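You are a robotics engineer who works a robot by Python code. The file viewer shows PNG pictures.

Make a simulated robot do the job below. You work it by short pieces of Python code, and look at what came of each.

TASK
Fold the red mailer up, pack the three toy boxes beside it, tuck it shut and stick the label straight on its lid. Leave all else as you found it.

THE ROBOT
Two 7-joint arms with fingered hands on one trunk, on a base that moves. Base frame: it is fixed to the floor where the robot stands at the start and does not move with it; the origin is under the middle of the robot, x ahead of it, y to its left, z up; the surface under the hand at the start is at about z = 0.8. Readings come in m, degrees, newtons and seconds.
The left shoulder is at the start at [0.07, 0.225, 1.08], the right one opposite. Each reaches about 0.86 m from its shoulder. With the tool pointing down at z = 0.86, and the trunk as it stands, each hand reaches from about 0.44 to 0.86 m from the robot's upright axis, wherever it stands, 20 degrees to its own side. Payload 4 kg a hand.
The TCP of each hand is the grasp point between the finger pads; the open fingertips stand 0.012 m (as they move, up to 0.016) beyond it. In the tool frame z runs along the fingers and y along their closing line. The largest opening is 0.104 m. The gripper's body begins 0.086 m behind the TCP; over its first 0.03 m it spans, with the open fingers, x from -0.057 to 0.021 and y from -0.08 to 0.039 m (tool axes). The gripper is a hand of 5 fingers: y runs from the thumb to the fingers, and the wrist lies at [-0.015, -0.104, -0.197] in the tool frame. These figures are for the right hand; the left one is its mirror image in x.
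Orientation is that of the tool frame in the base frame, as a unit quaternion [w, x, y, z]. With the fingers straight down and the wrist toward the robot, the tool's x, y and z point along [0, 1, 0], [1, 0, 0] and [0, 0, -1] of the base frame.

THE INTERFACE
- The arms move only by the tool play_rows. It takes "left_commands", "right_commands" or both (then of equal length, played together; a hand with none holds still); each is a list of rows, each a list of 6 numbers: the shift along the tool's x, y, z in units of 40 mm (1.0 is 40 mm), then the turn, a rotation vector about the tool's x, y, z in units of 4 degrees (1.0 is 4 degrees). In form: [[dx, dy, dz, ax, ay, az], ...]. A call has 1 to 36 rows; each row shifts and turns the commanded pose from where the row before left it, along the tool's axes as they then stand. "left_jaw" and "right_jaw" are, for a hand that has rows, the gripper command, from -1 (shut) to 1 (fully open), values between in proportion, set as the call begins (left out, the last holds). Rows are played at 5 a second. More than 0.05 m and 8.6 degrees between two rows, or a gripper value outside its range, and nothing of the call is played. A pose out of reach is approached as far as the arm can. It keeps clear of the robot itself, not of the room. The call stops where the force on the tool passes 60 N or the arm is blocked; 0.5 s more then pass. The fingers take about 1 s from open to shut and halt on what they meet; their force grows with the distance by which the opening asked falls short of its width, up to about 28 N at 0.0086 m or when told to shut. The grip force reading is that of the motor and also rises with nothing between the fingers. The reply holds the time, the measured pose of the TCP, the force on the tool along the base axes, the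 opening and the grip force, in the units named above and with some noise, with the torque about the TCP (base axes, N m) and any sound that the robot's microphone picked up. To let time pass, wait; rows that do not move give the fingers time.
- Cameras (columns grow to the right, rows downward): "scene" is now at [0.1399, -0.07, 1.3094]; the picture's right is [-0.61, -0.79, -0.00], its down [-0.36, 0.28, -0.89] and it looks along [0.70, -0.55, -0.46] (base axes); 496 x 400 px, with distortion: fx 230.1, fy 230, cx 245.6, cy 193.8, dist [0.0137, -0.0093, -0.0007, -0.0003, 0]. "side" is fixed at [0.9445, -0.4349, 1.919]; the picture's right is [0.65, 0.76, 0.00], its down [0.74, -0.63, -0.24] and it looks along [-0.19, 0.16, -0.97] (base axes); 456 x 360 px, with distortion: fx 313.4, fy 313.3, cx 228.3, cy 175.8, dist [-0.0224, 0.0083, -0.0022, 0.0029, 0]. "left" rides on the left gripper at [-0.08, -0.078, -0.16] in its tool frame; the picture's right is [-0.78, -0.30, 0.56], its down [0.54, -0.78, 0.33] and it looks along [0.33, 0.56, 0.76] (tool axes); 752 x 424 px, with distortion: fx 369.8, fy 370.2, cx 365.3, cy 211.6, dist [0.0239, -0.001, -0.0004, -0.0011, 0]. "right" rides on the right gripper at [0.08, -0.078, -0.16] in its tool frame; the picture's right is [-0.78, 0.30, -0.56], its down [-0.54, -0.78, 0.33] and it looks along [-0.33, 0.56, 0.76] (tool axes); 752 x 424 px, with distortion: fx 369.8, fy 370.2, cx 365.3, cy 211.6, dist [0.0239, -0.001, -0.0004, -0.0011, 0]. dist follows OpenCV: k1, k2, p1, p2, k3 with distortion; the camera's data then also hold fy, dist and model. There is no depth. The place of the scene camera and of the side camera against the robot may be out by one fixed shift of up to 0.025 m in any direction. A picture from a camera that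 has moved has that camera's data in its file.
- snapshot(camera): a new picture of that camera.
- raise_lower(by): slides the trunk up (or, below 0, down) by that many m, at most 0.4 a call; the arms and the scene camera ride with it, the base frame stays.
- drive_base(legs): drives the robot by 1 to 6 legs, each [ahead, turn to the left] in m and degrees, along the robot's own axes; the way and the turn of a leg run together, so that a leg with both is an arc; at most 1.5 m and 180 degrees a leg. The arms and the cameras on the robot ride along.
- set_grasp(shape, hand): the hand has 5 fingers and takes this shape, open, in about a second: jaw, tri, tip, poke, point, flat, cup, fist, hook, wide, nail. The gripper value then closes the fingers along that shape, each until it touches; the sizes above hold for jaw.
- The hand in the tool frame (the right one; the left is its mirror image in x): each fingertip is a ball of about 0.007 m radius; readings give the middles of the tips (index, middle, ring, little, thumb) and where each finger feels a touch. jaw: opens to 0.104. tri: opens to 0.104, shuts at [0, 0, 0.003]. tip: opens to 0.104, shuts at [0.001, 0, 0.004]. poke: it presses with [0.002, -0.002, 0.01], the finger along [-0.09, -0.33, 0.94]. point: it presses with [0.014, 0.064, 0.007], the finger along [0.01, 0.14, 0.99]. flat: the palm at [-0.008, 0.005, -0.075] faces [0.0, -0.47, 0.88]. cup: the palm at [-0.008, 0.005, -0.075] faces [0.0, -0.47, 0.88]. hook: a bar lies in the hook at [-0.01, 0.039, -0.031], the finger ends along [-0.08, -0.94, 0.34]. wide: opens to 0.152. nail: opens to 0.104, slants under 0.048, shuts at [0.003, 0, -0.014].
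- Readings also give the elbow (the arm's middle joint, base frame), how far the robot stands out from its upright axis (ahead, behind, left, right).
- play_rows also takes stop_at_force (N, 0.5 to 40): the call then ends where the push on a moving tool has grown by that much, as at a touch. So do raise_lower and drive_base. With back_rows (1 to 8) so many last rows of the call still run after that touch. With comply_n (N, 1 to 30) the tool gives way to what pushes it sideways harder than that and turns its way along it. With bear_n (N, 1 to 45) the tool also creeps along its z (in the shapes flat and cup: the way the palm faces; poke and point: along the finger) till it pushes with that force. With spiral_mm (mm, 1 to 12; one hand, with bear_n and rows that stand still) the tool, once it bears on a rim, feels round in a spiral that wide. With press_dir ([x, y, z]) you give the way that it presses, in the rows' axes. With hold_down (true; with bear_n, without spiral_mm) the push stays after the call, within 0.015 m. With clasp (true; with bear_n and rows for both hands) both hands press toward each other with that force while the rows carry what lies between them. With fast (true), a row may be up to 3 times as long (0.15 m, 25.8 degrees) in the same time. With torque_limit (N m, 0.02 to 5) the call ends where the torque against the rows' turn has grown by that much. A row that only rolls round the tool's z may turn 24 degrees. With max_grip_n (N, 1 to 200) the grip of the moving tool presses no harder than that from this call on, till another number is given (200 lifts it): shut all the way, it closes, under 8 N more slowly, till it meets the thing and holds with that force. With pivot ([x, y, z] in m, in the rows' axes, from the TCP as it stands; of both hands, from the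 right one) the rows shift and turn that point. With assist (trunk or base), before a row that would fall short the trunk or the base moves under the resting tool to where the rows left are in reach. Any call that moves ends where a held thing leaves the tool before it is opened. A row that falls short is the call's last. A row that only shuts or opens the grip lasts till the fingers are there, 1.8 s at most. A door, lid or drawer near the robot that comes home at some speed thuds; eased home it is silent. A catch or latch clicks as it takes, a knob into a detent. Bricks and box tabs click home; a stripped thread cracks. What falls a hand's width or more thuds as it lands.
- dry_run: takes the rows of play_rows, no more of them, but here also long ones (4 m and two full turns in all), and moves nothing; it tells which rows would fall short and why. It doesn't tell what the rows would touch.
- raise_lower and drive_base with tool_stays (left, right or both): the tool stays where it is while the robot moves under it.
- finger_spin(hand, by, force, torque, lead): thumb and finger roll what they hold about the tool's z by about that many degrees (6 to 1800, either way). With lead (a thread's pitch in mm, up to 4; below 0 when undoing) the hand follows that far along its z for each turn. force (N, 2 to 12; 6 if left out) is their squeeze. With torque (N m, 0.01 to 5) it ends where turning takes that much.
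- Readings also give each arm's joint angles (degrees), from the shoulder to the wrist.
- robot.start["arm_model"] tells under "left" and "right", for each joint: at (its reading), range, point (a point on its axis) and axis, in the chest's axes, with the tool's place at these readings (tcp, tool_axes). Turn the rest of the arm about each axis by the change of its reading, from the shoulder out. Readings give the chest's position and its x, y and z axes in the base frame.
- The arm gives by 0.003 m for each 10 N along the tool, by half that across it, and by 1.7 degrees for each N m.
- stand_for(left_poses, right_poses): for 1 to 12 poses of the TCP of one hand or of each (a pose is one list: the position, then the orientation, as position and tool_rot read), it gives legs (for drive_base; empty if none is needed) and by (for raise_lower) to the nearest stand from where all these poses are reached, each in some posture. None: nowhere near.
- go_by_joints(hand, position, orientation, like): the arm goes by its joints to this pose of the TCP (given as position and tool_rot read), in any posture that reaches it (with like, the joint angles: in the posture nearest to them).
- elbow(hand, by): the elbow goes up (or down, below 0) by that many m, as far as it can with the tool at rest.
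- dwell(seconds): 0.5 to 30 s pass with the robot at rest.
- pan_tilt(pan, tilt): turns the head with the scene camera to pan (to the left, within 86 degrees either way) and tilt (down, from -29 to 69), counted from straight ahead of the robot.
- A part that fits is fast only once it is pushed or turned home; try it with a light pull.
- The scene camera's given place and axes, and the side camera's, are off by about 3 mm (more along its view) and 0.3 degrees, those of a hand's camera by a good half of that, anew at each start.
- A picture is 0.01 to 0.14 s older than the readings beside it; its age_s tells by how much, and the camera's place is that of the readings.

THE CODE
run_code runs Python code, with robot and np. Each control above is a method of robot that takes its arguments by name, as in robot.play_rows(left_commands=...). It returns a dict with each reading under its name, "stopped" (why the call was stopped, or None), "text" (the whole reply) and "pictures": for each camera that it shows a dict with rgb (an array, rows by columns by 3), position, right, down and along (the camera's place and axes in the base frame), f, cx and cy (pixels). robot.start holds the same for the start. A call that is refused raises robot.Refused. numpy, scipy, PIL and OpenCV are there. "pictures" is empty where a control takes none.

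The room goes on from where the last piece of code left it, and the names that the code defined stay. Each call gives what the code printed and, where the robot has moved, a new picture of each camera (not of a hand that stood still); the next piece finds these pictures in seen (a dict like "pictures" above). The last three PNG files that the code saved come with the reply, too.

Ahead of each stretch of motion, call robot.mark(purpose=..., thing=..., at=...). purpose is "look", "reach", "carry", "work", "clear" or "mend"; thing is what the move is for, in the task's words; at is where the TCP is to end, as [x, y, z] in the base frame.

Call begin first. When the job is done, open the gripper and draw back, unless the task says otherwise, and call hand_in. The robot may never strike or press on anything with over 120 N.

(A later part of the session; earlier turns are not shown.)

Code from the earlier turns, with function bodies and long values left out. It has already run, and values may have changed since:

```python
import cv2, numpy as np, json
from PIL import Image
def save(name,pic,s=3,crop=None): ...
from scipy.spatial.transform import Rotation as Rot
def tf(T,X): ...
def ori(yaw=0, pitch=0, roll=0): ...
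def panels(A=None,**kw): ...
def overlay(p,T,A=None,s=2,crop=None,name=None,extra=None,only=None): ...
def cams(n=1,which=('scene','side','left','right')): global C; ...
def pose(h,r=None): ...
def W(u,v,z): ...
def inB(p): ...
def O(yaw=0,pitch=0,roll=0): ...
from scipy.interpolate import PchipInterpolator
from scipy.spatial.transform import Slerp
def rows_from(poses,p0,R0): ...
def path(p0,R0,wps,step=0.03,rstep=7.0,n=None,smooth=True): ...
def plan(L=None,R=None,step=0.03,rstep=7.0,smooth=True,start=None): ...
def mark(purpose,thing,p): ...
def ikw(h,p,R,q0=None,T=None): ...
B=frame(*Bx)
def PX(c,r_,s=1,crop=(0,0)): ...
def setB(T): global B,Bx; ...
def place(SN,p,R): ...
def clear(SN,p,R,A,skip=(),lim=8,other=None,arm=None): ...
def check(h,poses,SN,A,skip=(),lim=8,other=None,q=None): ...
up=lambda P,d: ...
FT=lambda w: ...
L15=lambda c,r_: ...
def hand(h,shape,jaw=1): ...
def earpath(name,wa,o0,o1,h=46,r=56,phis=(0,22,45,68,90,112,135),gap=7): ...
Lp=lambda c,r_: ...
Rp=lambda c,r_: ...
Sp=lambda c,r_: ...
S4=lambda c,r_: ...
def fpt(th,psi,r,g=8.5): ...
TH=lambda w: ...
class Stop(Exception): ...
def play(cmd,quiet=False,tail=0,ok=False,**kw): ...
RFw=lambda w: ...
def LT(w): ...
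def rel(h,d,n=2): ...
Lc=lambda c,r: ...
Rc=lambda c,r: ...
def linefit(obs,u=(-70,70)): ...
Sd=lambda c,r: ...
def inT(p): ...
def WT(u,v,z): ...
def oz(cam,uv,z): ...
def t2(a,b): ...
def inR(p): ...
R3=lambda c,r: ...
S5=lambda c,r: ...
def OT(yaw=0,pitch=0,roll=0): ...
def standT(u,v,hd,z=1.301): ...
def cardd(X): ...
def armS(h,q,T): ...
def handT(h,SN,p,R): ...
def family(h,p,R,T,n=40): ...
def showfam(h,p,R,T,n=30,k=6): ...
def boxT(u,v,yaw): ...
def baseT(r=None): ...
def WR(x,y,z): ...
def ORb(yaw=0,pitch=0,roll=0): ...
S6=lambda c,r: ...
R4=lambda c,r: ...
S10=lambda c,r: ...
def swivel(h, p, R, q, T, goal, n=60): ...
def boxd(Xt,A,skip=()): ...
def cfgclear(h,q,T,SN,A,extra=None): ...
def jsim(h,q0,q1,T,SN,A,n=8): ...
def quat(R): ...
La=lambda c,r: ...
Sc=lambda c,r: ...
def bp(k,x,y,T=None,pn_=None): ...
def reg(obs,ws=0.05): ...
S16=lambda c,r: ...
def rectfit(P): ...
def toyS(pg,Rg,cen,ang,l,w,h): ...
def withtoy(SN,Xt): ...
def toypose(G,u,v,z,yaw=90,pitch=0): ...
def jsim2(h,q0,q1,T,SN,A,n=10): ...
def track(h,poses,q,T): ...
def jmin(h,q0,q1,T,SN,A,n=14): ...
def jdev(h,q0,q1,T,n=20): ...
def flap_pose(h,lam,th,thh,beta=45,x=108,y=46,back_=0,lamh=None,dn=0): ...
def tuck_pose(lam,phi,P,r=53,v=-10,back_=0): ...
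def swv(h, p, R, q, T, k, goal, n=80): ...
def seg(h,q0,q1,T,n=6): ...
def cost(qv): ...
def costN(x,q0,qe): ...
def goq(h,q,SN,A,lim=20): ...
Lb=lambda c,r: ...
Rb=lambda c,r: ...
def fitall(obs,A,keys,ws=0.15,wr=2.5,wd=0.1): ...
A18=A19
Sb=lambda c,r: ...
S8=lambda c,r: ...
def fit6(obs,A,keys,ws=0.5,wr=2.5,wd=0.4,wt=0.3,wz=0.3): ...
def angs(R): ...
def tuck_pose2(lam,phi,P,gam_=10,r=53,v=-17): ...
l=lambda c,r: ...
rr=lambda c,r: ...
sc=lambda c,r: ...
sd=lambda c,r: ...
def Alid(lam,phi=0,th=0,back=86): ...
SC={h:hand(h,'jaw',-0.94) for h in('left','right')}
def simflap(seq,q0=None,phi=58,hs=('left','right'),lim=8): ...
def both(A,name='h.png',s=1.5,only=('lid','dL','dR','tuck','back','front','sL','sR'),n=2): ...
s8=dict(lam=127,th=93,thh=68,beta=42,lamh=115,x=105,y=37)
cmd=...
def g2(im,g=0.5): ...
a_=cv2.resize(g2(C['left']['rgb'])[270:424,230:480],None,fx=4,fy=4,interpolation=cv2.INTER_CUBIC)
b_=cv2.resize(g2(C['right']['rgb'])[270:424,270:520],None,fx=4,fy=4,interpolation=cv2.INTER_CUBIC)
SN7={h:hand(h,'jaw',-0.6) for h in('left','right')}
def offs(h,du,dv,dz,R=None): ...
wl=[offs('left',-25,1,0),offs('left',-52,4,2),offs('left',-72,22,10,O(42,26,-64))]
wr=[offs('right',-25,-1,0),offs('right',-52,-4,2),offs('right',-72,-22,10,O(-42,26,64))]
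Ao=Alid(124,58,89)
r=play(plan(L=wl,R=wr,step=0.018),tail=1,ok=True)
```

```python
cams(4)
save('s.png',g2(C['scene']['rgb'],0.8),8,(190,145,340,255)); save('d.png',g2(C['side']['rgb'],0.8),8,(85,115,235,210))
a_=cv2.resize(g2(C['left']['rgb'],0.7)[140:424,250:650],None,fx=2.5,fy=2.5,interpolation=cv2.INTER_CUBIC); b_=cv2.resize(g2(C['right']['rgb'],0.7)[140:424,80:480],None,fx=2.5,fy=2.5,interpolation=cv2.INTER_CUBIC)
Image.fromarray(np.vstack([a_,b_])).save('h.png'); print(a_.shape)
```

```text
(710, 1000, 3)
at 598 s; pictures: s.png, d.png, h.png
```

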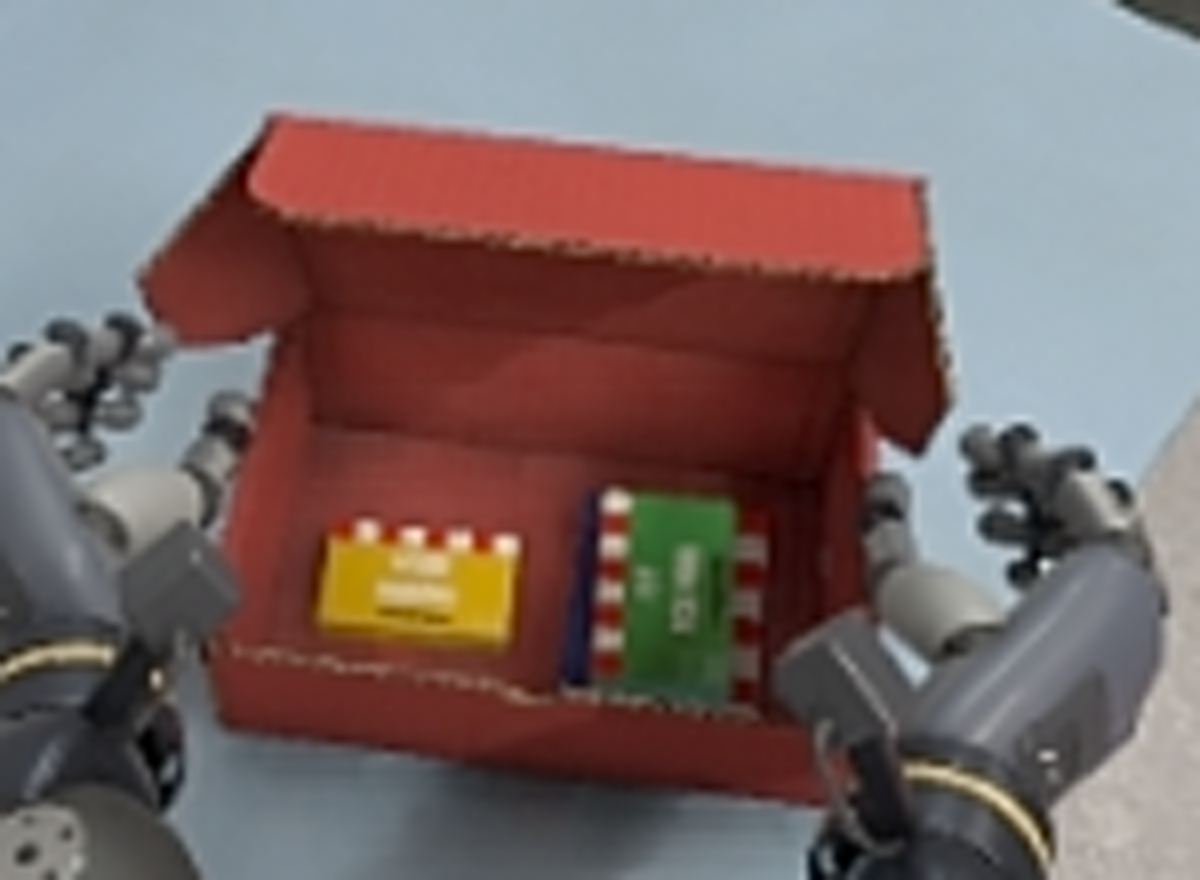

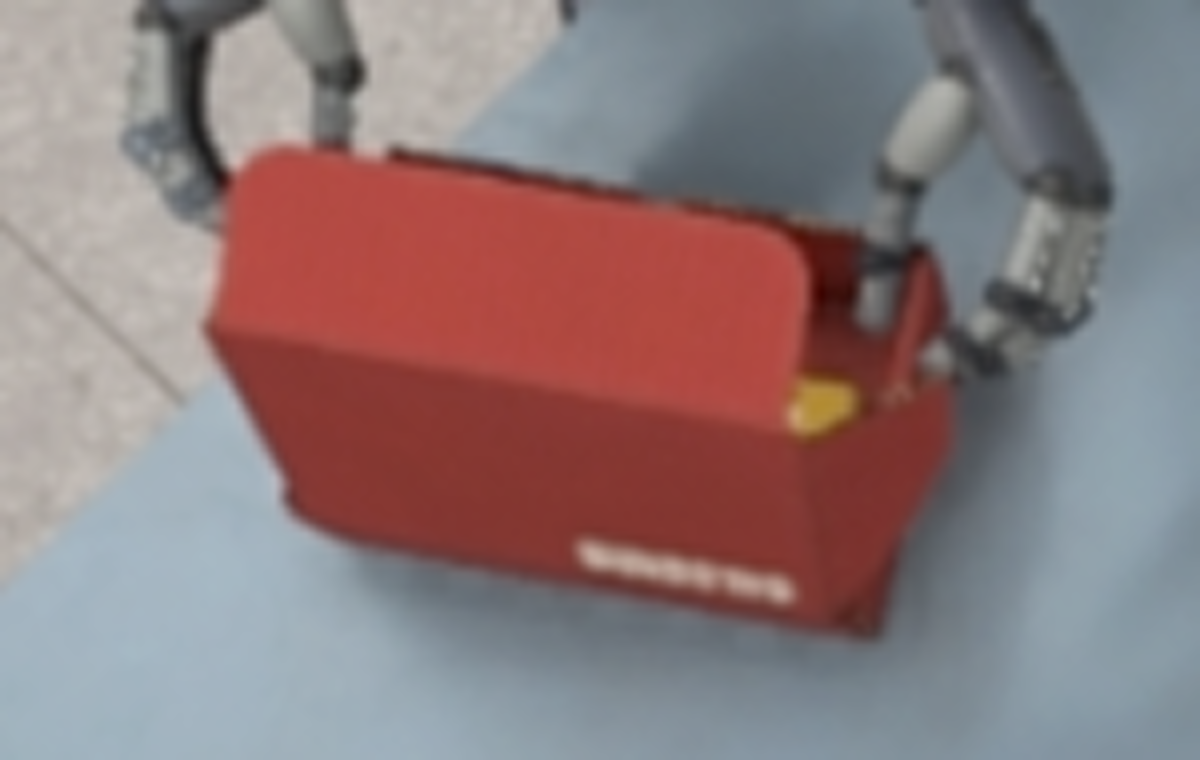

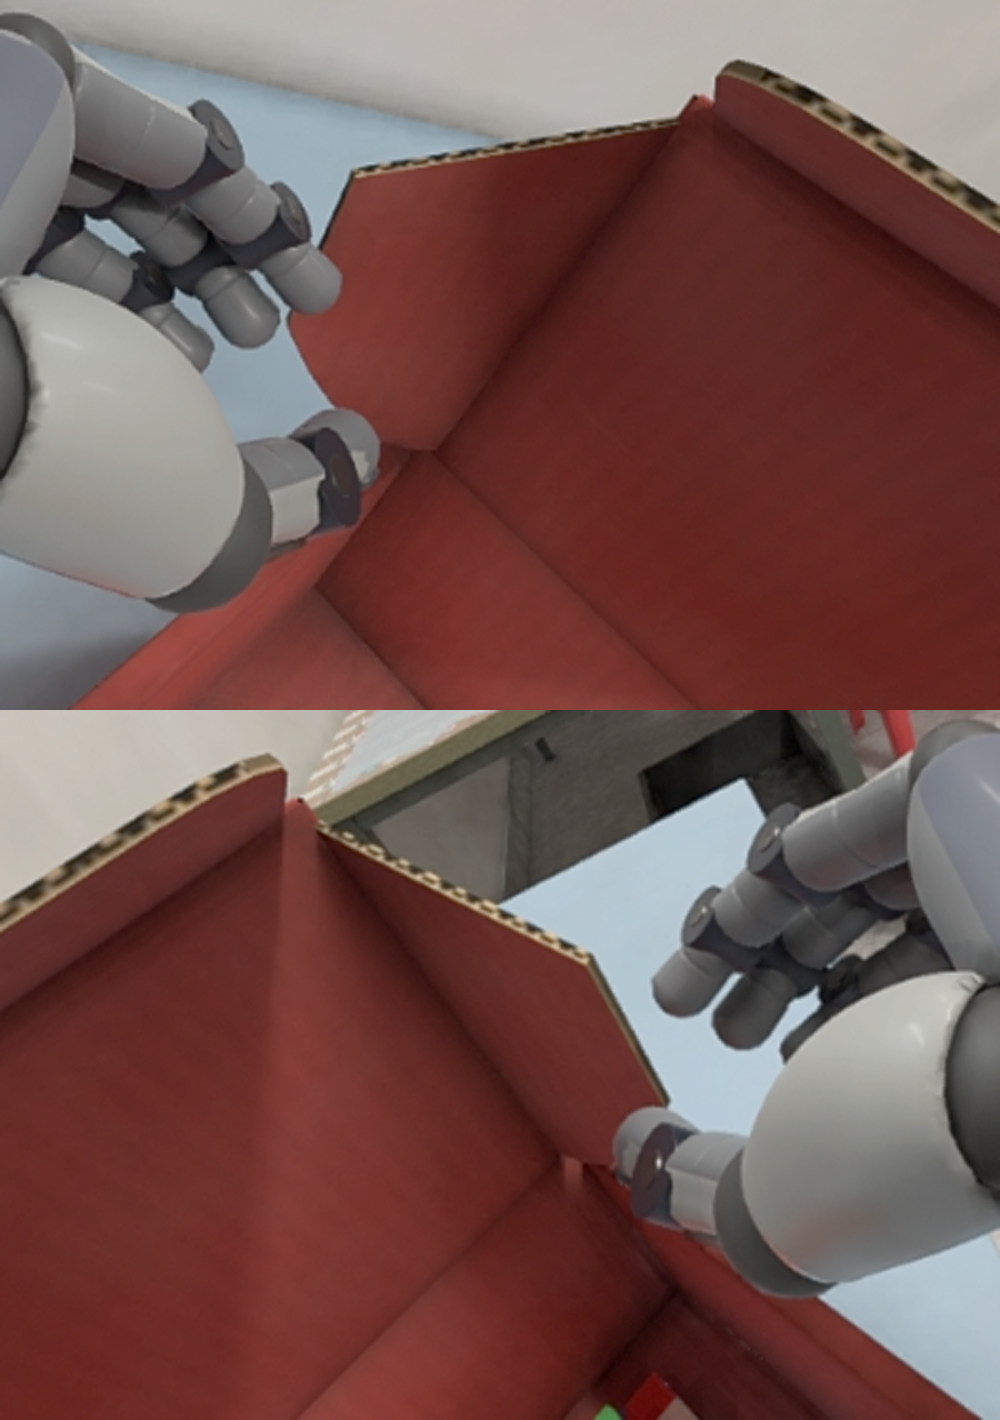

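```python
l=lambda c,r:PX(c,r,2.5,(250,140)); rr=lambda c,r:PX(c,r-710,2.5,(80,140)); sc=lambda c,r:PX(c,r,8,(190,145)); sd=lambda c,r:PX(c,r,8,(85,115))
obs=[('left','dL',126,68,l(354,174)),('left','dL',70,68,l(289,318)),('left','lid',155.5,114.5,l(694,99)),('left','lid',2,114.5,l(433,452)),
('right','dR',126,-68,rr(589,957)),('right','dR',70,-68,rr(667,1104)),('right','lid',155.5,-114.5,rr(301,802)),('right','lid',2,-114.5,rr(567,1160)),
('scene','dL',126,68,sc(138,280)),('scene','lid',155.5,114.5,sc(270,117)),('scene','lid',155.5,-114.5,sc(926,181)),('scene','front',0,123,sc(220,724)),('scene','dR',126,-68,sc(952,402)),('scene','dR',70,-68,sc(920,455)),
('side','lid',155.5,-114.5,sd(207,326)),('side','front',-77.5,-123,sd(392,150)),('side','front',-77.5,123,sd(925,245)),('side','dL',126,68,sd(948,382)),('side','back',0,123,sd(878,637))]
Bprev=B.copy(); d=np.eye(4); d[:2,3]=np.array([-55,0])/1000; setB(B@d)
A0=Alid(107,58,50); A0['dR']=62
a,P,T,z=fitall(obs,A0,['back','lid','dL','dR','front'])
on=('lid','dL','dR','tuck','back','front','sL','sR')
i1=overlay(P['left'],T,a,2.5,(250,140,650,424),only=on); i2=overlay(P['right'],T,a,2.5,(80,140,480,424),only=on)
Image.fromarray(np.vstack([i1,i2]).astype(np.uint8)).save('h.png')
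overlay(P['scene'],T,a,8,(190,145,340,255),'s.png',only=on)
```

```text
{'back': 85.0, 'lid': 19.5, 'dL': 52.1, 'dR': 75.2, 'front': 85.4} shift [-7.4 -1.2  1. ] dz -1.7 L [ 0.02 -0.1   0.22] R [-0.28 -0.19 -0.21] scene [-2.  -1.1 -1.9] side [-1.8 -1.2]
[ 0.7 -2.1 -0.1  1.3 -0.6  0.2 -0.  -0.1 -0.  -0.3  1.4  0.9  0.   0.
 -1.4 -1.1  0.1 -0.4 -0.2 -0.  -0.3  0.2  1.2  1.2 -0.1 -0.7 -0.2  0.2
 -0.2  0.2 -0.   0.1  0.9  0.1 -0.1 -0.9 -0.6  0.4]
at 598 s; pictures: h.png, s.png
```

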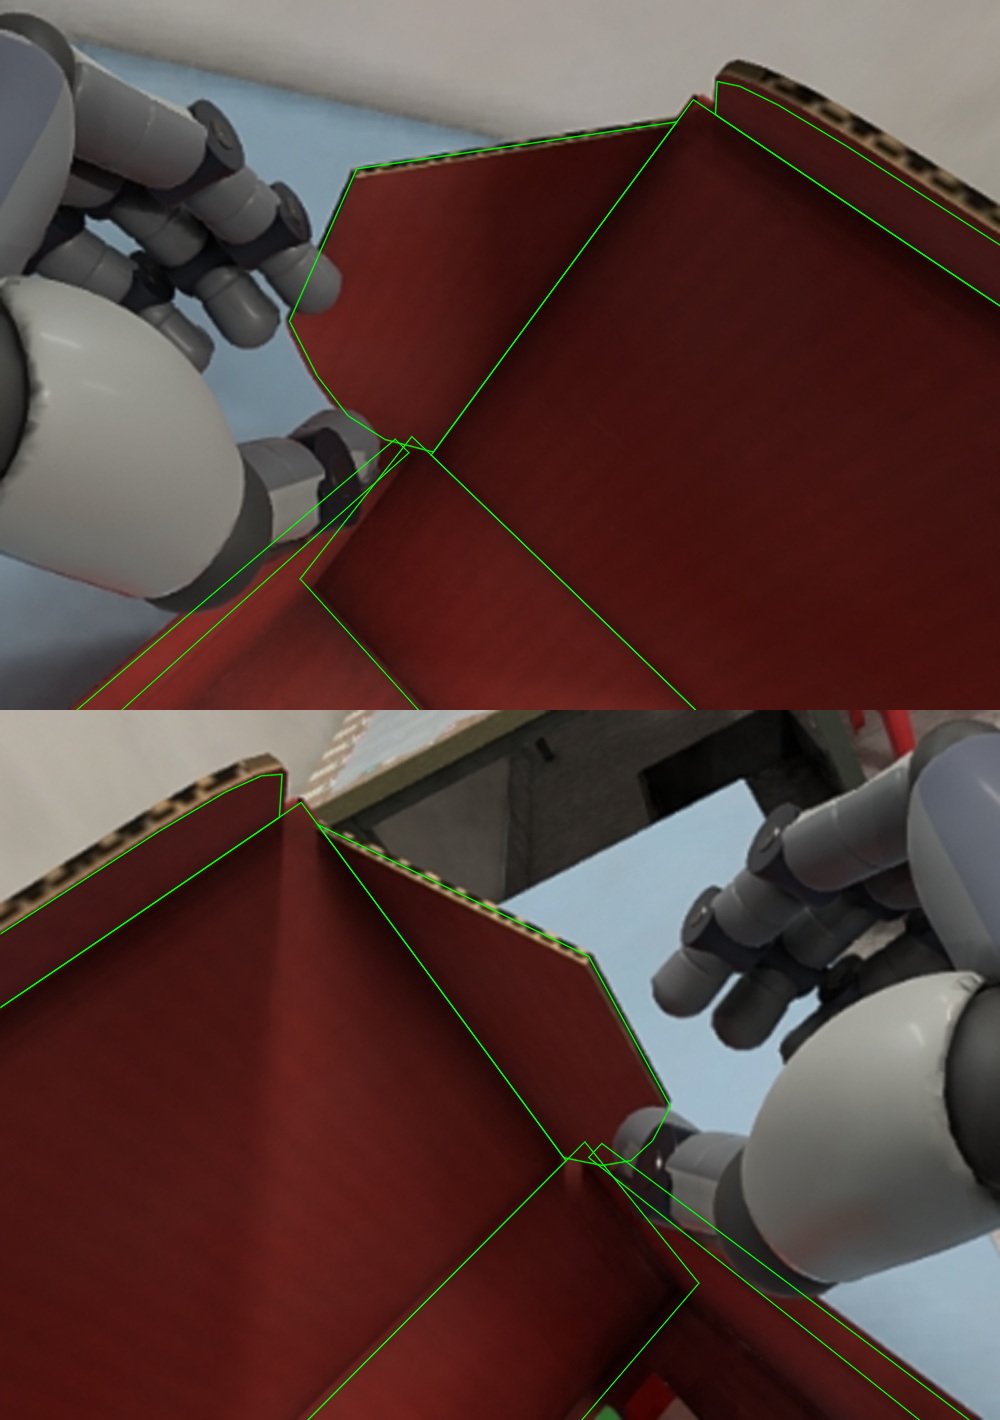

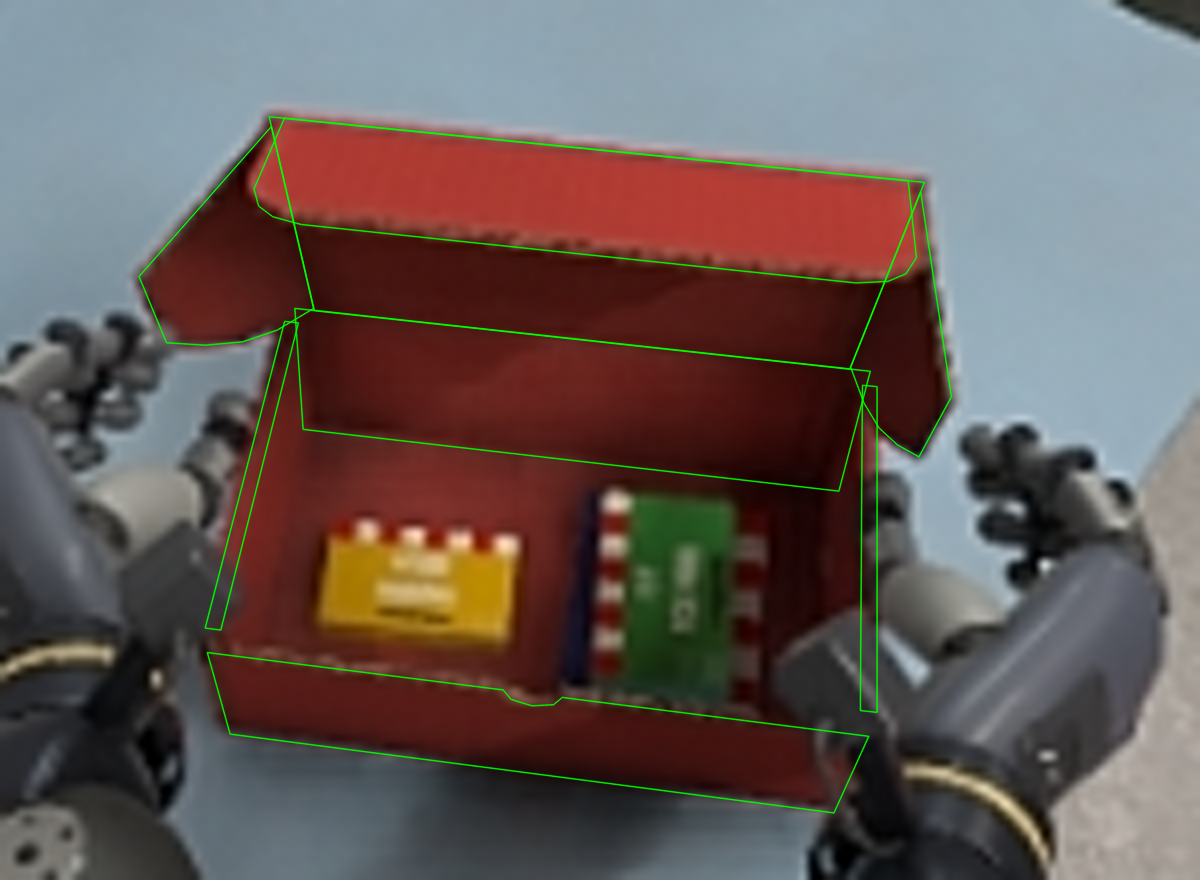

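```python
setB(T); Anow=dict(a); Anow['tuck']=57
print('box corners in table',[inT(W(u,v,0)).round()[:2] for u,v in((-85,-128),(85,-128),(-85,128))],inB(pose('left')[0]),inB(pose('right')[0]))
def Alid(lam,phi=0,th=0,back=85.5):
    a=dict(A18); a.update(back=back,lid=lam-back,tuck=phi,dL=th,dR=th,front=85); return a
gL=flap_pose('left',104.5,52,58,42,105,38); gR=flap_pose('right',104.5,75,69,43,105,38)
gL0=flap_pose('left',104.5,52,60,38,105,38,back_=36); gR0=flap_pose('right',104.5,75,68,38,105,38,back_=36)
SN5={h:hand(h,'jaw',-0.4) for h in('left','right')}
for h,w in(('left',[gL0,gL]),('right',[gR0,gR])):
    print(h,[ (inB(p),angs(R)) for p,R in w]); check(h,path(*pose(h),w,0.012),SN5[h],Anow,lim=12)
K=dict(x=105,y=38)
s5=dict(lam=100,th=95,thh=72,beta=43,**K); s6=dict(lam=109,th=95,thh=71,beta=42,lamh=105,**K); s7=dict(lam=121,th=94,thh=69,beta=41,lamh=111,**K); s8=dict(lam=133,th=89,thh=66,beta=40,lamh=116,**K)
simflap([s5,s6,s7,s8],lim=30)
```

```text
box corners in table [array([-252.,  186.]), array([-165.,   41.]), array([-33., 318.])] [-19.2 136.4 154.8] [ -23.1 -133.5  153.2]
left [(array([ -1.9, 153.3, 190. ]), array([ 46. ,  16.4, -63.7])), (array([ 27.5, 139.1, 174.9]), array([ 45.7,  15.2, -59.5]))]
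0 [-14 142 170] [ -3  13 -31 110 -52 -47 129]  dL/idx:-3
1 [ -9 147 181] [ -5   8 -24 112 -45 -43 117]  dL/idx:0
2 [ -5 151 188] [ -4   7 -22 113 -40 -42 111]  dL/idx:7
3 [ -1 154 190] [ -4   7 -21 113 -36 -42 108]  dL/mid:11
4 [  6 152 188] [ -2   7 -21 112 -34 -44 106]  
5 [ 16 147 184] [  0   6 -22 110 -34 -45 106]  
6 [ 28 139 175] [  2   6 -23 107 -34 -45 106]  dL/ring:12
right [(array([ -10.3, -135.8,  187.8]), array([-57. ,  12.8,  64.9])), (array([  20.8, -125.1,  173.2]), array([-60.6,  10.4,  60.2]))]
0 [ -21 -135  169] [ -9  10 -31 114 -67 -64 139]  
1 [ -17 -135  180] [-11   4 -27 116 -66 -60 134]  
2 [ -13 -136  187] [-11   3 -26 117 -64 -61 131]  
3 [  -8 -136  188] [ -9   2 -25 117 -62 -62 129]  dR/thumb:11
4 [   0 -134  186] [ -7   2 -25 116 -61 -63 128]  dR/thumb:11
5 [  10 -130  182] [ -5   1 -25 114 -60 -65 127]  
6 [  21 -125  173] [ -3   1 -26 110 -59 -66 126]  
left
  [100, 95, 72, 43, 105, 38] [ 27 112 178] [ 68   6 -56] [ 10   3 -36 104 -45 -70 121]  lid/idx:23 |  [-144.  655.  181.] box -2/idx card 121/upper
  [109, 95, 71, 42, 105, 105, 38] [ 13 112 168] [ 62  10 -62] [  3   2 -33 104 -53 -59 126]  lid/idx:23 tuck/thumb:29 |  [-174.  682.  174.] box -2/idx card 143/upper
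  [121, 94, 69, 41, 111, 105, 38] [ -4 113 151] [ 52  20 -68] [ -4   1 -30 102 -66 -47 138]  lid/idx:22 tuck/thumb:22 oL/lit:29 sL/lit:29 |  [-200.  711.  172.] box -2/idx card 143/palm
  [133, 89, 66, 40, 116, 105, 38] [-17 116 131] [ 36  33 -71] [ -7   4 -30  98 -81 -40 155]  lid/idx:22 tuck/thumb:15 efL/lit:17 oL/lit:12 sL/lit:12 iL/lit:17 |  [-198.  733.  173.] box -2/idx card 125/palm
right
  [100, 95, 72, 43, 105, 38] [  27 -112  178] [-68   6  56] [  3   1 -29 109 -55 -77 125]  lid/idx:23 | 
  [109, 95, 71, 42, 105, 105, 38] [  13 -112  168] [-62  10  62] [ -3   0 -29 108 -63 -68 132]  lid/idx:23 tuck/thumb:29 | 
  [121, 94, 69, 41, 111, 105, 38] [  -4 -113  151] [-52  20  68] [ -8   2 -30 105 -74 -61 145]  lid/idx:22 tuck/thumb:22 oR/lit:29 sR/lit:29 | 
  [133, 89, 66, 40, 116, 105, 38] [ -17 -116  131] [-36  33  71] [-10   7 -32 101 -83 -58 159]  lid/idx:22 tuck/thumb:15 efR/lit:17 oR/lit:12 sR/lit:12 iR/lit:17 |
at 598 s; pictures: none, as the robot has not moved
```

```python
wL=[(W(-20,152,160),O(43,23,-63)),(W(-8,160,167),O(44,20,-62)),(W(10,153,172),O(45,17,-60)),gL]
wR=[(W(-2,-132,164),O(-52,18,62)),gR]
for h,w in(('left',wL),('right',wR)):
    print(h); check(h,path(*pose(h),w,0.008),SN5[h],Anow,lim=12)
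print(clear(SN5['left'],*pose('left'),Anow,lim=20))
```

```text
left
0 [-22 145 157] [ -5  13 -31 109 -55 -46 132]  dL/idx:8
1 [-21 151 160] [ -8   7 -24 110 -52 -40 122]  dL/idx:9
2 [-16 156 163] [ -8   5 -21 111 -47 -38 116]  dL/idx:10
3 [-10 160 166] [ -7   5 -20 111 -43 -38 112]  dL/idx:11
4 [ -4 160 168] [ -5   6 -20 111 -40 -39 109]  
5 [  3 157 170] [ -3   6 -20 110 -38 -41 108]  
6 [ 10 153 172] [ -2   6 -21 110 -36 -43 106]  
7 [ 16 148 173] [  0   6 -22 109 -35 -43 106]  
8 [ 22 144 174] [  1   6 -23 108 -35 -44 106]  dL/ring:12
9 [ 28 139 175] [  2   6 -24 107 -34 -45 106]  dL/ring:12
right
0 [ -17 -134  157] [ -9  10 -32 111 -68 -64 140]  dR/idx:11
1 [ -10 -133  160] [-10   4 -27 112 -68 -60 135]  
2 [  -4 -132  163] [ -9   3 -26 112 -66 -60 132]  
3 [   2 -131  166] [ -8   2 -26 112 -64 -61 130]  
4 [   8 -130  168] [ -6   2 -26 111 -62 -63 129]  
5 [  14 -128  171] [ -4   1 -26 111 -60 -64 128]  
6 [  21 -125  173] [ -3   1 -26 110 -59 -66 126]  
dL/idx:5
at 598 s; pictures: none, as the robot has not moved
```

```python
mark('mend','dust flaps of the mailer lid',gL[0])
r=play(plan(L=wL,R=wR,step=0.012),left_jaw=-0.45,right_jaw=-0.45)
assert np.linalg.norm(r['left_wrist_force'])<3.5 and np.linalg.norm(r['right_wrist_force'])<3.5
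z2=[[0]*6]*2
r=play(dict(left_commands=z2,right_commands=z2),left_jaw=-1,right_jaw=-1,max_grip_n=14)
both(Anow)
```

```text
t 600.1 stopped: None base [0.1753, 0.0042, -41.8] chest z 1.3037
  > left joints allow a turn about the tool's z of: [200.0, -120.0]
  > right joints allow a turn about the tool's z of: [70.0, -200.0]
  > stops so far: 1, the hardest at 64 N
  left tcp [ 28.7 139.1 173.6] F [-0.3 -0.2  0.4] w 0.0296 g 0.1 idx [ 45.3 153.4 179.1] thumb [ 19.5 119.  169. ] q [ 16  25 -47 106 -34 -59 133] elb [-425.  334.  214.]
  right tcp [  22.3 -125.9  172.8] F [ 0.4  0.5 -0.6] w 0.0294 g 0.1 idx [  34.6 -144.1  178. ] thumb [  17.5 -105.   169.4] q [  8  16 -42 110 -49 -83 138] elb [-369. -328.  187.]
t 602.4 stopped: None base [0.1754, 0.0042, -41.8] chest z 1.3037
  > left_mean force: [0.02, -0.13, 0.15]
  > left_touch: [[-0.0054, -0.0014, 0.004], [0.0104, -0.0008, 0.0027], [0.0281, -0.0013, -0.0002], -, [-0.0002, -0.0053, 0.0019]]
  > right_mean force: [-0.23, -0.07, 0.33]
  > right_touch: [[0.0061, 0.0035, 0.0039], [-0.0091, 0.0022, 0.0038], [-0.026, 0.0006, 0.0011], -, [0.0001, -0.0016, 0.0026]]
  > left joints allow a turn about the tool's z of: [200.0, -120.0]
  > right joints allow a turn about the tool's z of: [70.0, -200.0]
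  > stops so far: 1, the hardest at 64 N
  left tcp [ 28.3 139.1 173.8] F [0.8 0.5 0.3] w 0.0 g 14.7 idx [ 35.1 137.3 176.8] thumb [ 24.6 130.1 172.3] q [ 16  25 -47 106 -34 -59 133] elb [-425.  334.  214.]
  right tcp [  22.1 -124.3  173.4] F [0.9 0.7 0.9] w 0.0 g 14.1 idx [  30.2 -128.1  177.2] thumb [  22.1 -118.3  172.4] q [  8  17 -42 110 -49 -83 138] elb [-369. -328.  187.]
at 602 s; pictures: scene, right, left, side, h.png
```

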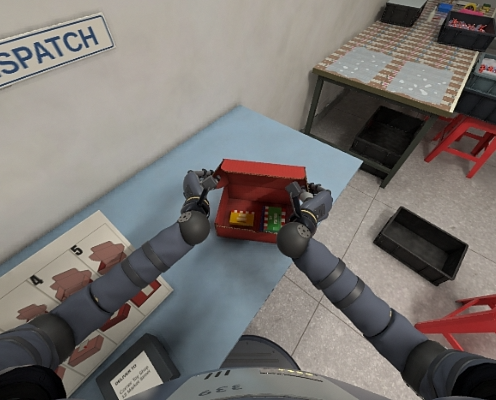

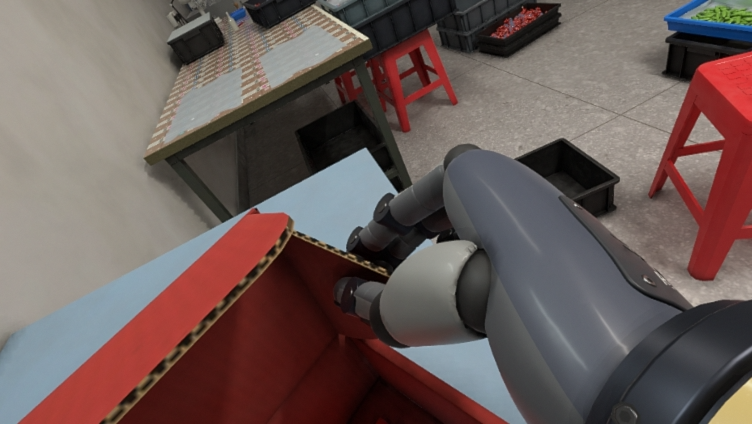

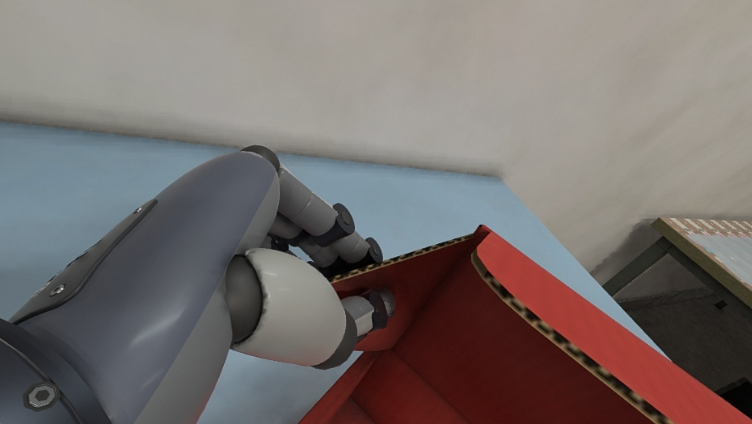

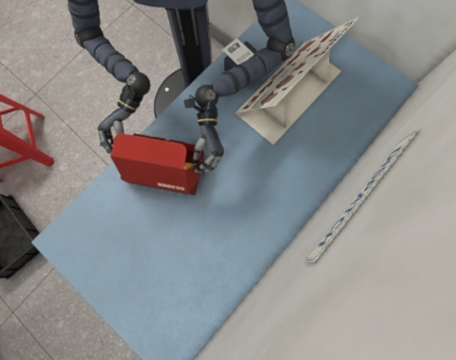

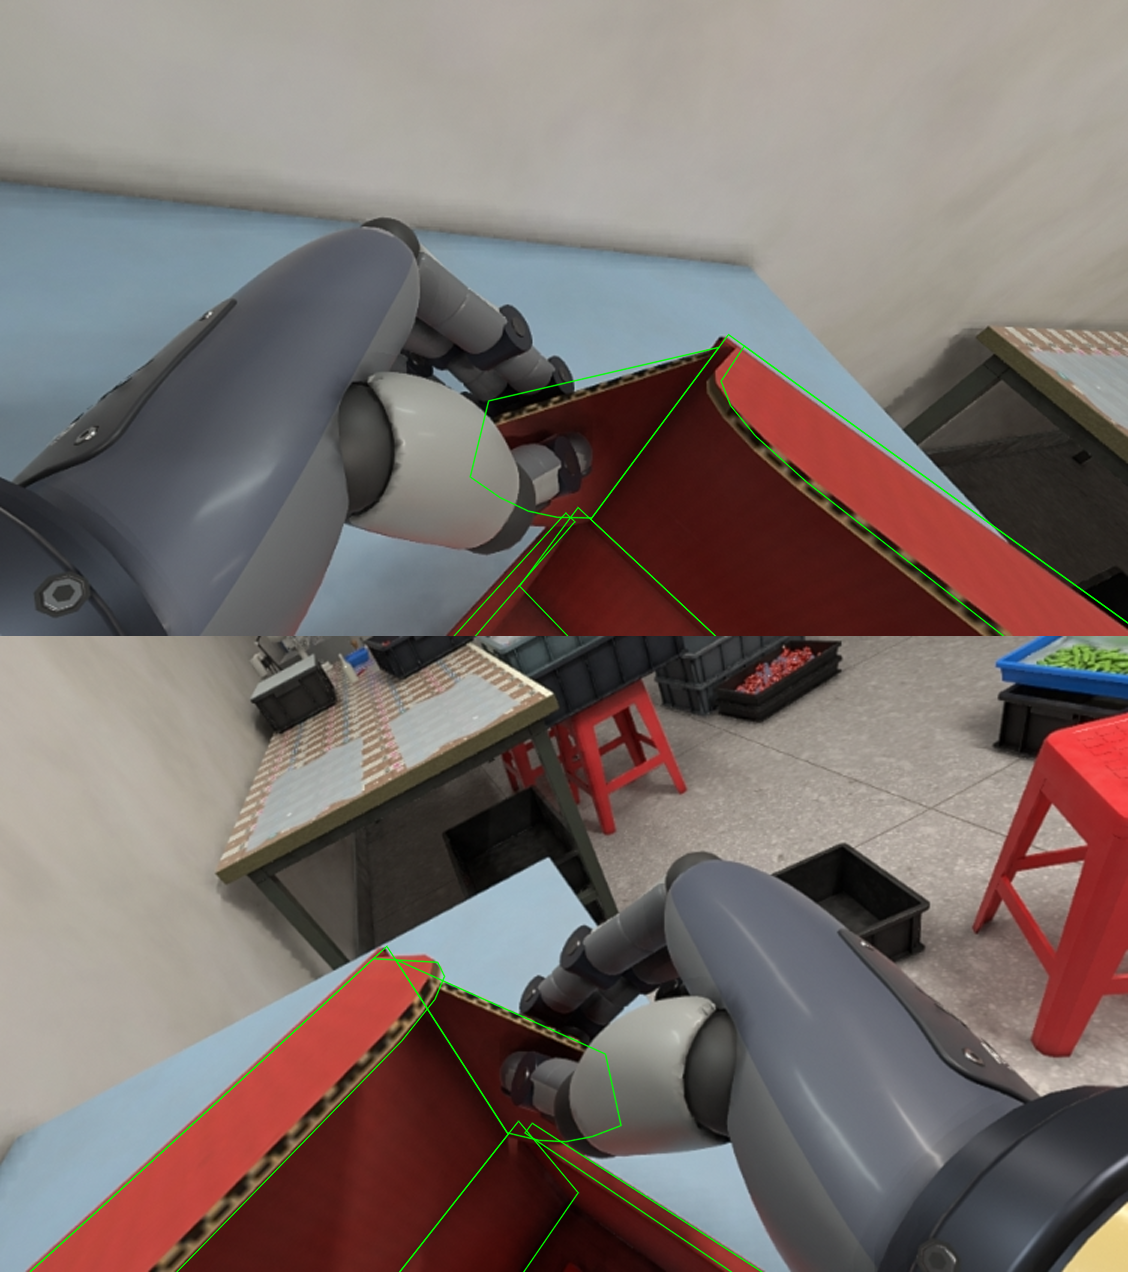

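```python
wl=[flap_pose('left',102,75,66,42,105,38)]+[flap_pose('left',**s) for s in(s5,s6,s7,s8)]
wr=[flap_pose('right',102,85,71,43,105,38)]+[flap_pose('right',**s) for s in(s5,s6,s7,s8)]
# keep both hands in step at each way point
def sync(wl,wr,ns):
    out={}
    for h,w in(('left',wl),('right',wr)):
        if w is None: continue
        p0,R0=pose(h); Ps=np.array([p0]+[p for p,R in w]); Rs=[R0]+[R for p,R in w]; c=np.r_[0,np.cumsum(ns)]; t=np.arange(1,c[-1]+1)
        X=PchipInterpolator(c,Ps)(t); RR=Slerp(c,Rot.from_matrix(np.array(Rs)))(t).as_matrix(); out[h+'_commands']=rows_from(list(zip(X,RR)),p0,R0)
    return out
cmd=sync(wl,wr,[3,3,3,4,4]); d_=robot.dry_run(**cmd); print(d_['text'][:300])
assert 'every row' in d_['text']
mark('work','mailer lid and dust flaps',wl[-1][0])
r=play(cmd,tail=2,ok=True,stop_at_force=13,max_grip_n=14)
print(r['left_wrist_torque'],r['right_wrist_torque'],r['left_fingertips'],r['right_fingertips'])
both(Alid(133,57,89))
overlay(C['side'],B,Alid(133,57,89),7,(80,110,235,225),'d.png',only=on)
```

```text
every row is in reach
left fingertips at the last pose, as now bent (base frame): [[0.637, -0.3, 0.938], [0.638, -0.293, 0.922], [0.639, -0.285, 0.908], [0.634, -0.27, 0.896], [0.624, -0.3, 0.93]]
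right fingertips at the last pose, as now bent (base frame): [[0.455, -0.453, 0.938], [0.449, -0.453, 0
t 607.0 stopped: None base [0.1754, 0.0042, -41.8] chest z 1.3046
  > left_mean force: [0.36, -0.87, 4.34]
  > left_touch: [[-0.0065, 0.0017, 0.0059], [0.0086, -0.0031, 0.005], -, -, [-0.0003, -0.0052, 0.0011]]
  > right_mean force: [-0.42, -1.49, 3.69]
  > right_touch: [[0.007, 0.0047, 0.0064], [-0.0105, 0.0011, 0.0047], [-0.0257, -0.0046, 0.0022], -, [-0.0008, -0.0007, 0.0012]]
  > left joints allow a turn about the tool's z of: [320.0, -130.0]
  > right joints allow a turn about the tool's z of: [100.0, -250.0]
  > stops so far: 1, the hardest at 64 N
  left tcp [-17.5 116.4 133.7] F [0.7 0.3 4.5] w 0.0 g 14.0 idx [ -9.4 119.1 138.3] thumb [-17.8 106.8 133. ] q [  8  20 -53  98 -67 -62 164] elb [-463.  297.  191.]
  right tcp [ -17.2 -118.   134. ] F [ 0.3 -1.8  3.3] w 0.0 g 14.0 idx [  -8.7 -123.6  141. ] thumb [ -17.6 -112.5  131.9] q [  2  20 -50 101 -70 -76 163] elb [-402. -349.  188.]
[-0.14, -0.03, 0.18] [-0.16, -0.15, -0.27] [[-0.0052, 0.0061, 0.0053], [0.0115, 0.0032, 0.0027], [0.0269, 0.0009, -0.0013], [0.0423, 0.0026, -0.0126], [-0.0017, -0.0091, 0.0029]] [[0.0067, 0.0095, 0.0042], [-0.0111, 0.0054, 0.0033], [-0.0275, 0.0013, -0.0005], [-0.0429, 0.0038, -0.0137], [-0.0006, -0.0055, 0.0019]]
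at 607 s; pictures: scene, right, left, side, h.png, d.png
```

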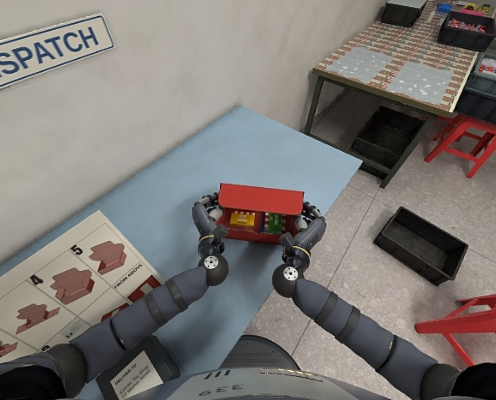

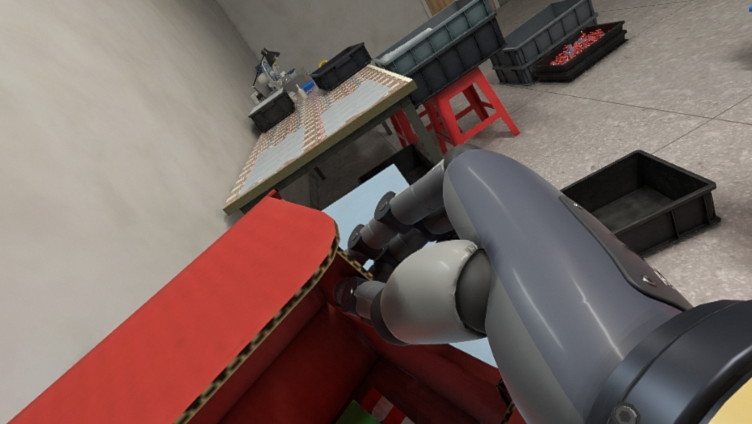

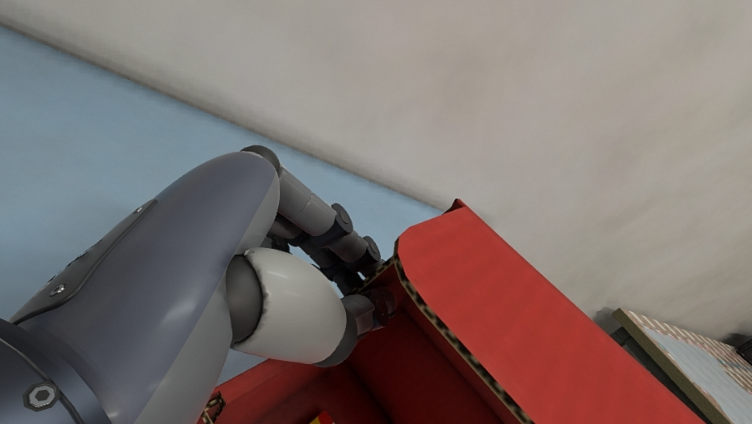

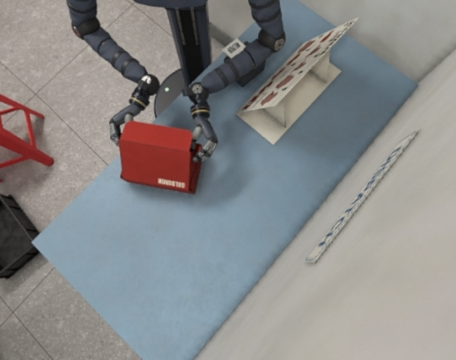

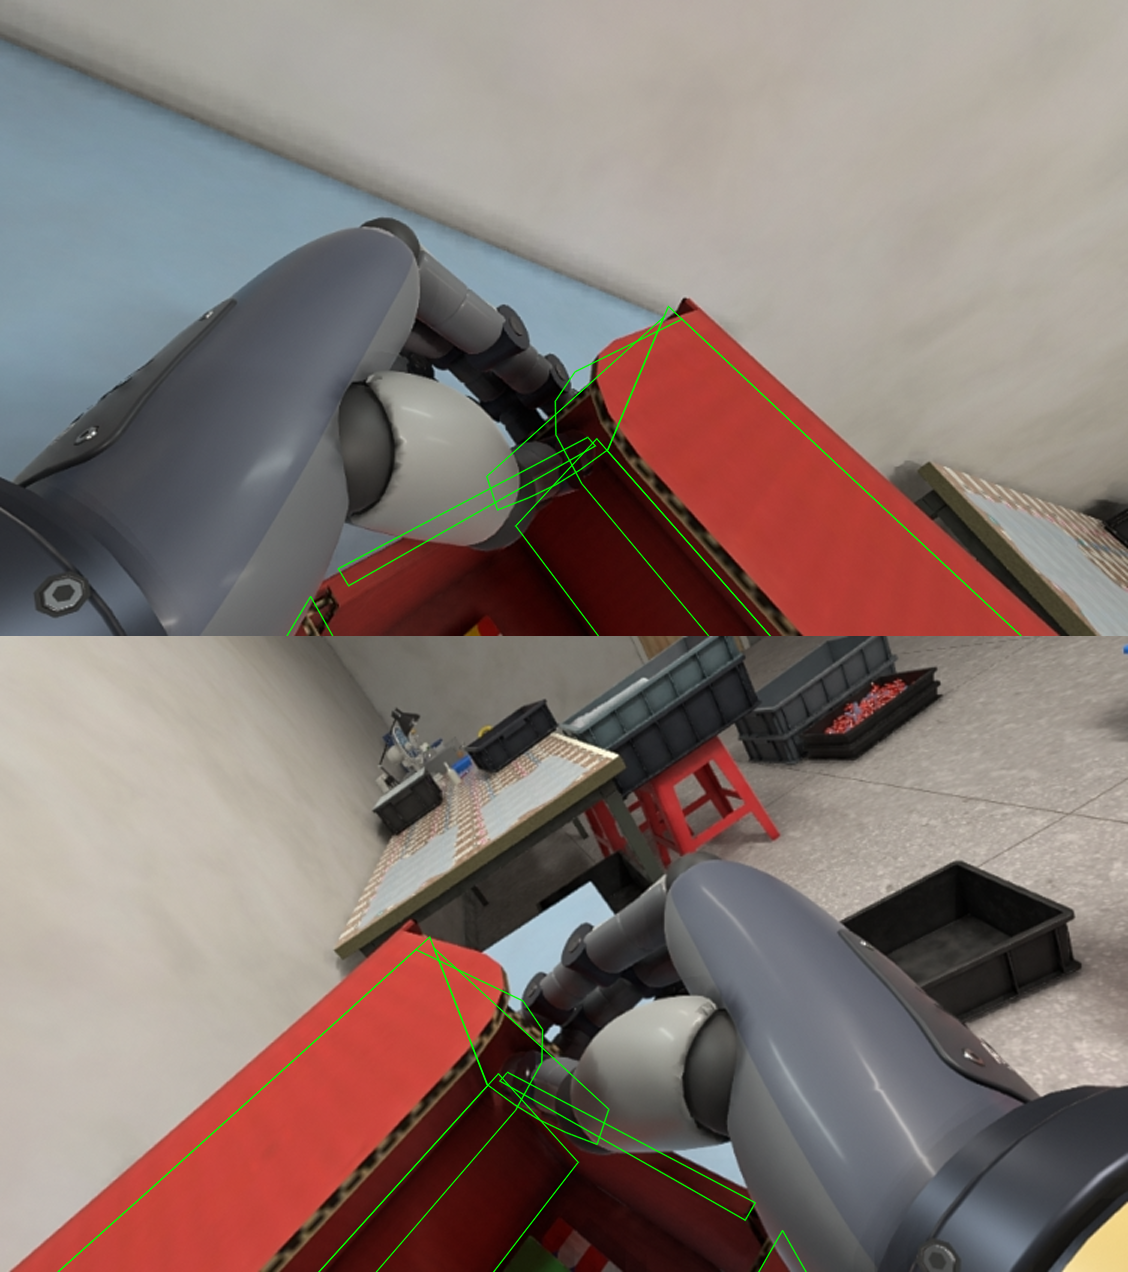

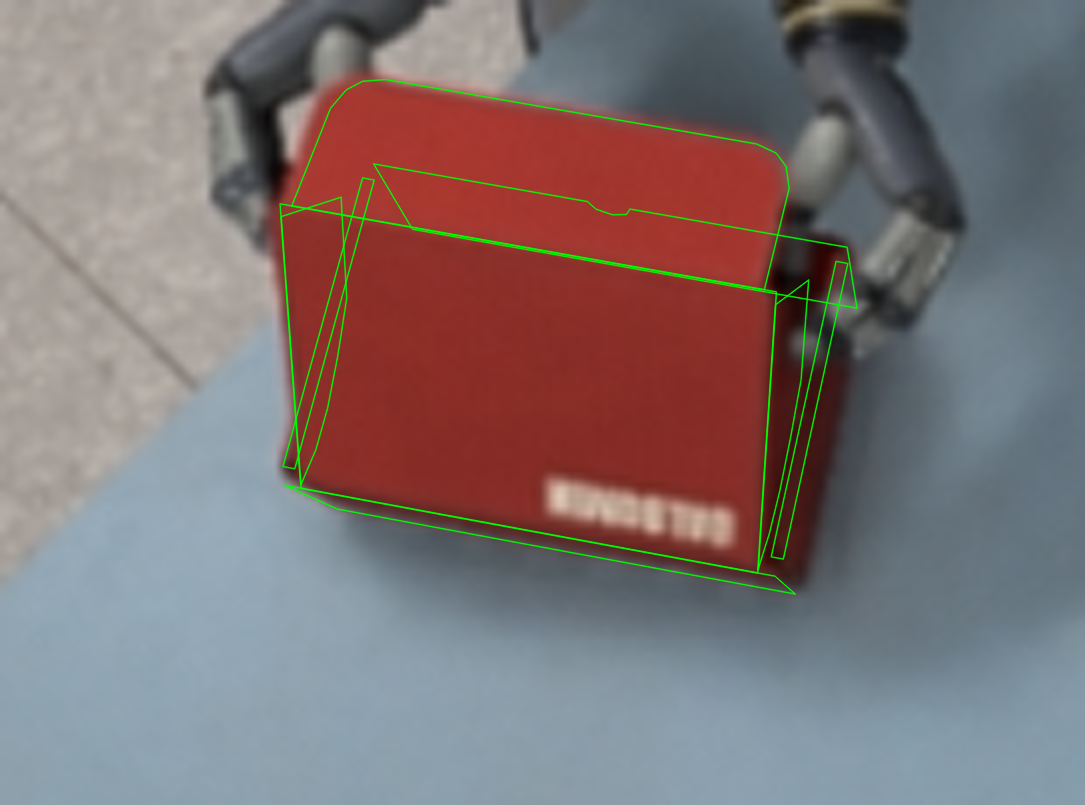

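```python
def jaw_of(w): return float(np.clip(w/52-1,-1,1))
def vpose(lam,phi,a=42,r=48,v=0,back=86.5,up=0,h='right'):
    pn=panels(Alid(lam,phi,88,back)); Tl=pn['lid'][0]; Tt=pn['tuck'][0]
    f=tf(Tl,np.array([155.5-a,v,-8.5])/1000)*1000; t=tf(Tt,np.array([r,v,-8.5])/1000)*1000
    ch=np.linalg.norm(f-t); y=(f-t)/ch; P=np.degrees(np.arctan2(y[2],y[0])); R=ori(0,P,0); w=ch-14.3
    S,N=hand(h,'jaw',jaw_of(w)); zt=(S[N=='thumb'][-1][2]+S[N=='mid'][-1][2])/2
    p=(f+t)/2-R[:,2]*(zt+up)
    return (tf(B,p/1000),B[:3,:3]@R),w,P
for lam,phi,a_,r_ in((131,57,42,50),(131,68,42,49),(133,85,42,48),(135,103,42,47),(150,103,42,47),(160,100,42,47)):
    (p,R),w,P_=vpose(lam,phi,a_,r_); Aa=Alid(lam,phi,88,86.5); tip=tf(panels(Aa)['tuck'][0],np.array([73,0,0])/1000)*1000
    S,N=hand('right','jaw',jaw_of(w))
    print(lam,phi,inB(p),round(w,1),round(P_,1),'tuck tip',tip.round(),clear((S,N),p,R,Aa,lim=10),ikw('right',p,R,[10,25,-20,110,10,-80,30])[0].round(), S[N=='mid'][-1].round(),S[N=='thumb'][-1].round())
Ac=Alid(131,56,88,86.5)
w1=[offs('right',-25,-2,0),offs('right',-52,-4,2),(W(-84,-142,152),O(-31,26,62)),(W(-74,-152,195),O(-22,12,42))]
(pV,RV),wV,_=vpose(131,57,42,50,up=22)
w2=[(W(-45,-110,228),O(-11,-3,20)),(W(-22,-45,228),O(-3,-12,6)),(pV,RV)]
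Xo,ro,_=place(SC['left'],*pose('left'))
q=check('right',path(*pose('right'),w1,0.02),hand('right','jaw',-0.35),Ac,lim=14,other=(Xo,ro))
q=check('right',path(*w1[-1],w2,0.02),hand('right','jaw',jaw_of(wV)),Ac,lim=14,other=(Xo,ro),q=q)
```

```text
131 57 [-25.7  -0.  187.2] 74.7 -18.0 tuck tip [-91.   0. 187.] lid/mid:-1 tuck/thumb:1 [  44.   10.  -47.   97.   24. -108.   57.] [-11.  44.   4.   7.] [  0. -45.   2.   7.]
131 68 [-25.1  -0.  182.6] 70.7 -12.4 tuck tip [-87.   0. 173.] lid/mid:-1 tuck/thumb:1 [  38.    7.  -44.  101.   12. -107.   53.] [-11.  42.   4.   7.] [  0. -43.   2.   7.]
133 85 [-26.3   0.  172.2] 63.6 -1.5 tuck tip [-80.   0. 148.] lid/mid:-1 tuck/thumb:1 [  27.    4.  -41.  106.   -6. -101.   46.] [-11.  39.   4.   7.] [  0. -40.   2.   7.]
135 103 [-24.9  -0.  162.7] 54.5 9.8 tuck tip [-65.   0. 127.] lid/mid:-1 tuck/thumb:1 [ 19.   3. -42. 110. -21. -91.  46.] [-11.  34.   4.   7.] [  0. -35.   2.   7.]
150 103 [-42.8  -0.  131.8] 54.5 24.8 tuck tip [-72.   0.  87.] lid/mid:-1 tuck/thumb:1 [  6.   5. -46. 110. -42. -73.  55.] [-11.  34.   4.   7.] [  0. -35.   2.   7.]
160 100 [-51.    0.  109.5] 56.0 33.1 tuck tip [-75.   0.  61.] front/thumb:7 lid/mid:-1 tuck/thumb:1 [  1.   6. -47. 105. -56. -64.  65.] [-11.  35.   4.   7.] [  0. -36.   2.   7.]
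0 [ -35 -119  134] [-10  11 -38 103 -81 -65 161]  dR/thumb:12
1 [ -55 -120  134] [-14  10 -36 105 -84 -64 161]  
2 [ -70 -123  136] [-16  11 -37 108 -85 -63 160]  
3 [ -78 -133  142] [-21  13 -32 114 -81 -56 153]  
4 [ -84 -141  149] [-26  12 -26 120 -74 -46 142]  
5 [ -84 -143  157] [-27  11 -21 125 -62 -41 126]  
6 [ -82 -144  165] [-26  13 -20 129 -48 -43 112]  
7 [ -80 -147  174] [-24  18 -19 132 -35 -48 101]  
8 [ -77 -149  184] [-20  23 -19 135 -24 -54  93]  
9 [ -74 -152  195] [-15  27 -18 138 -13 -61  86]  
0 [ -69 -146  206] [ -8  29 -19 139  -4 -70  80]  
1 [ -64 -138  215] [  0  30 -21 138   3 -79  76]  
2 [ -57 -129  222] [ 10  33 -25 136  11 -86  75]  
3 [ -50 -118  227] [ 21  37 -33 133  19 -90  78]  
4 [ -43 -107  228] [ 35  41 -45 128  28 -90  82]  
5 [-36 -91 228] [ 49  42 -58 124  36 -89  86]  
6 [-29 -72 228] [ 61  40 -70 118  43 -88  88]  
7 [-24 -52 228] [ 72  36 -80 112  50 -86  88]  
8 [-20 -35 226] [ 78  32 -87 107  56 -84  88]  
9 [-19 -17 219] [ 81  27 -91 102  60 -83  87]  
10 [-19   0 208] [ 82  22 -93  96  63 -82  85]
at 607 s; pictures: none, as the robot has not moved
```

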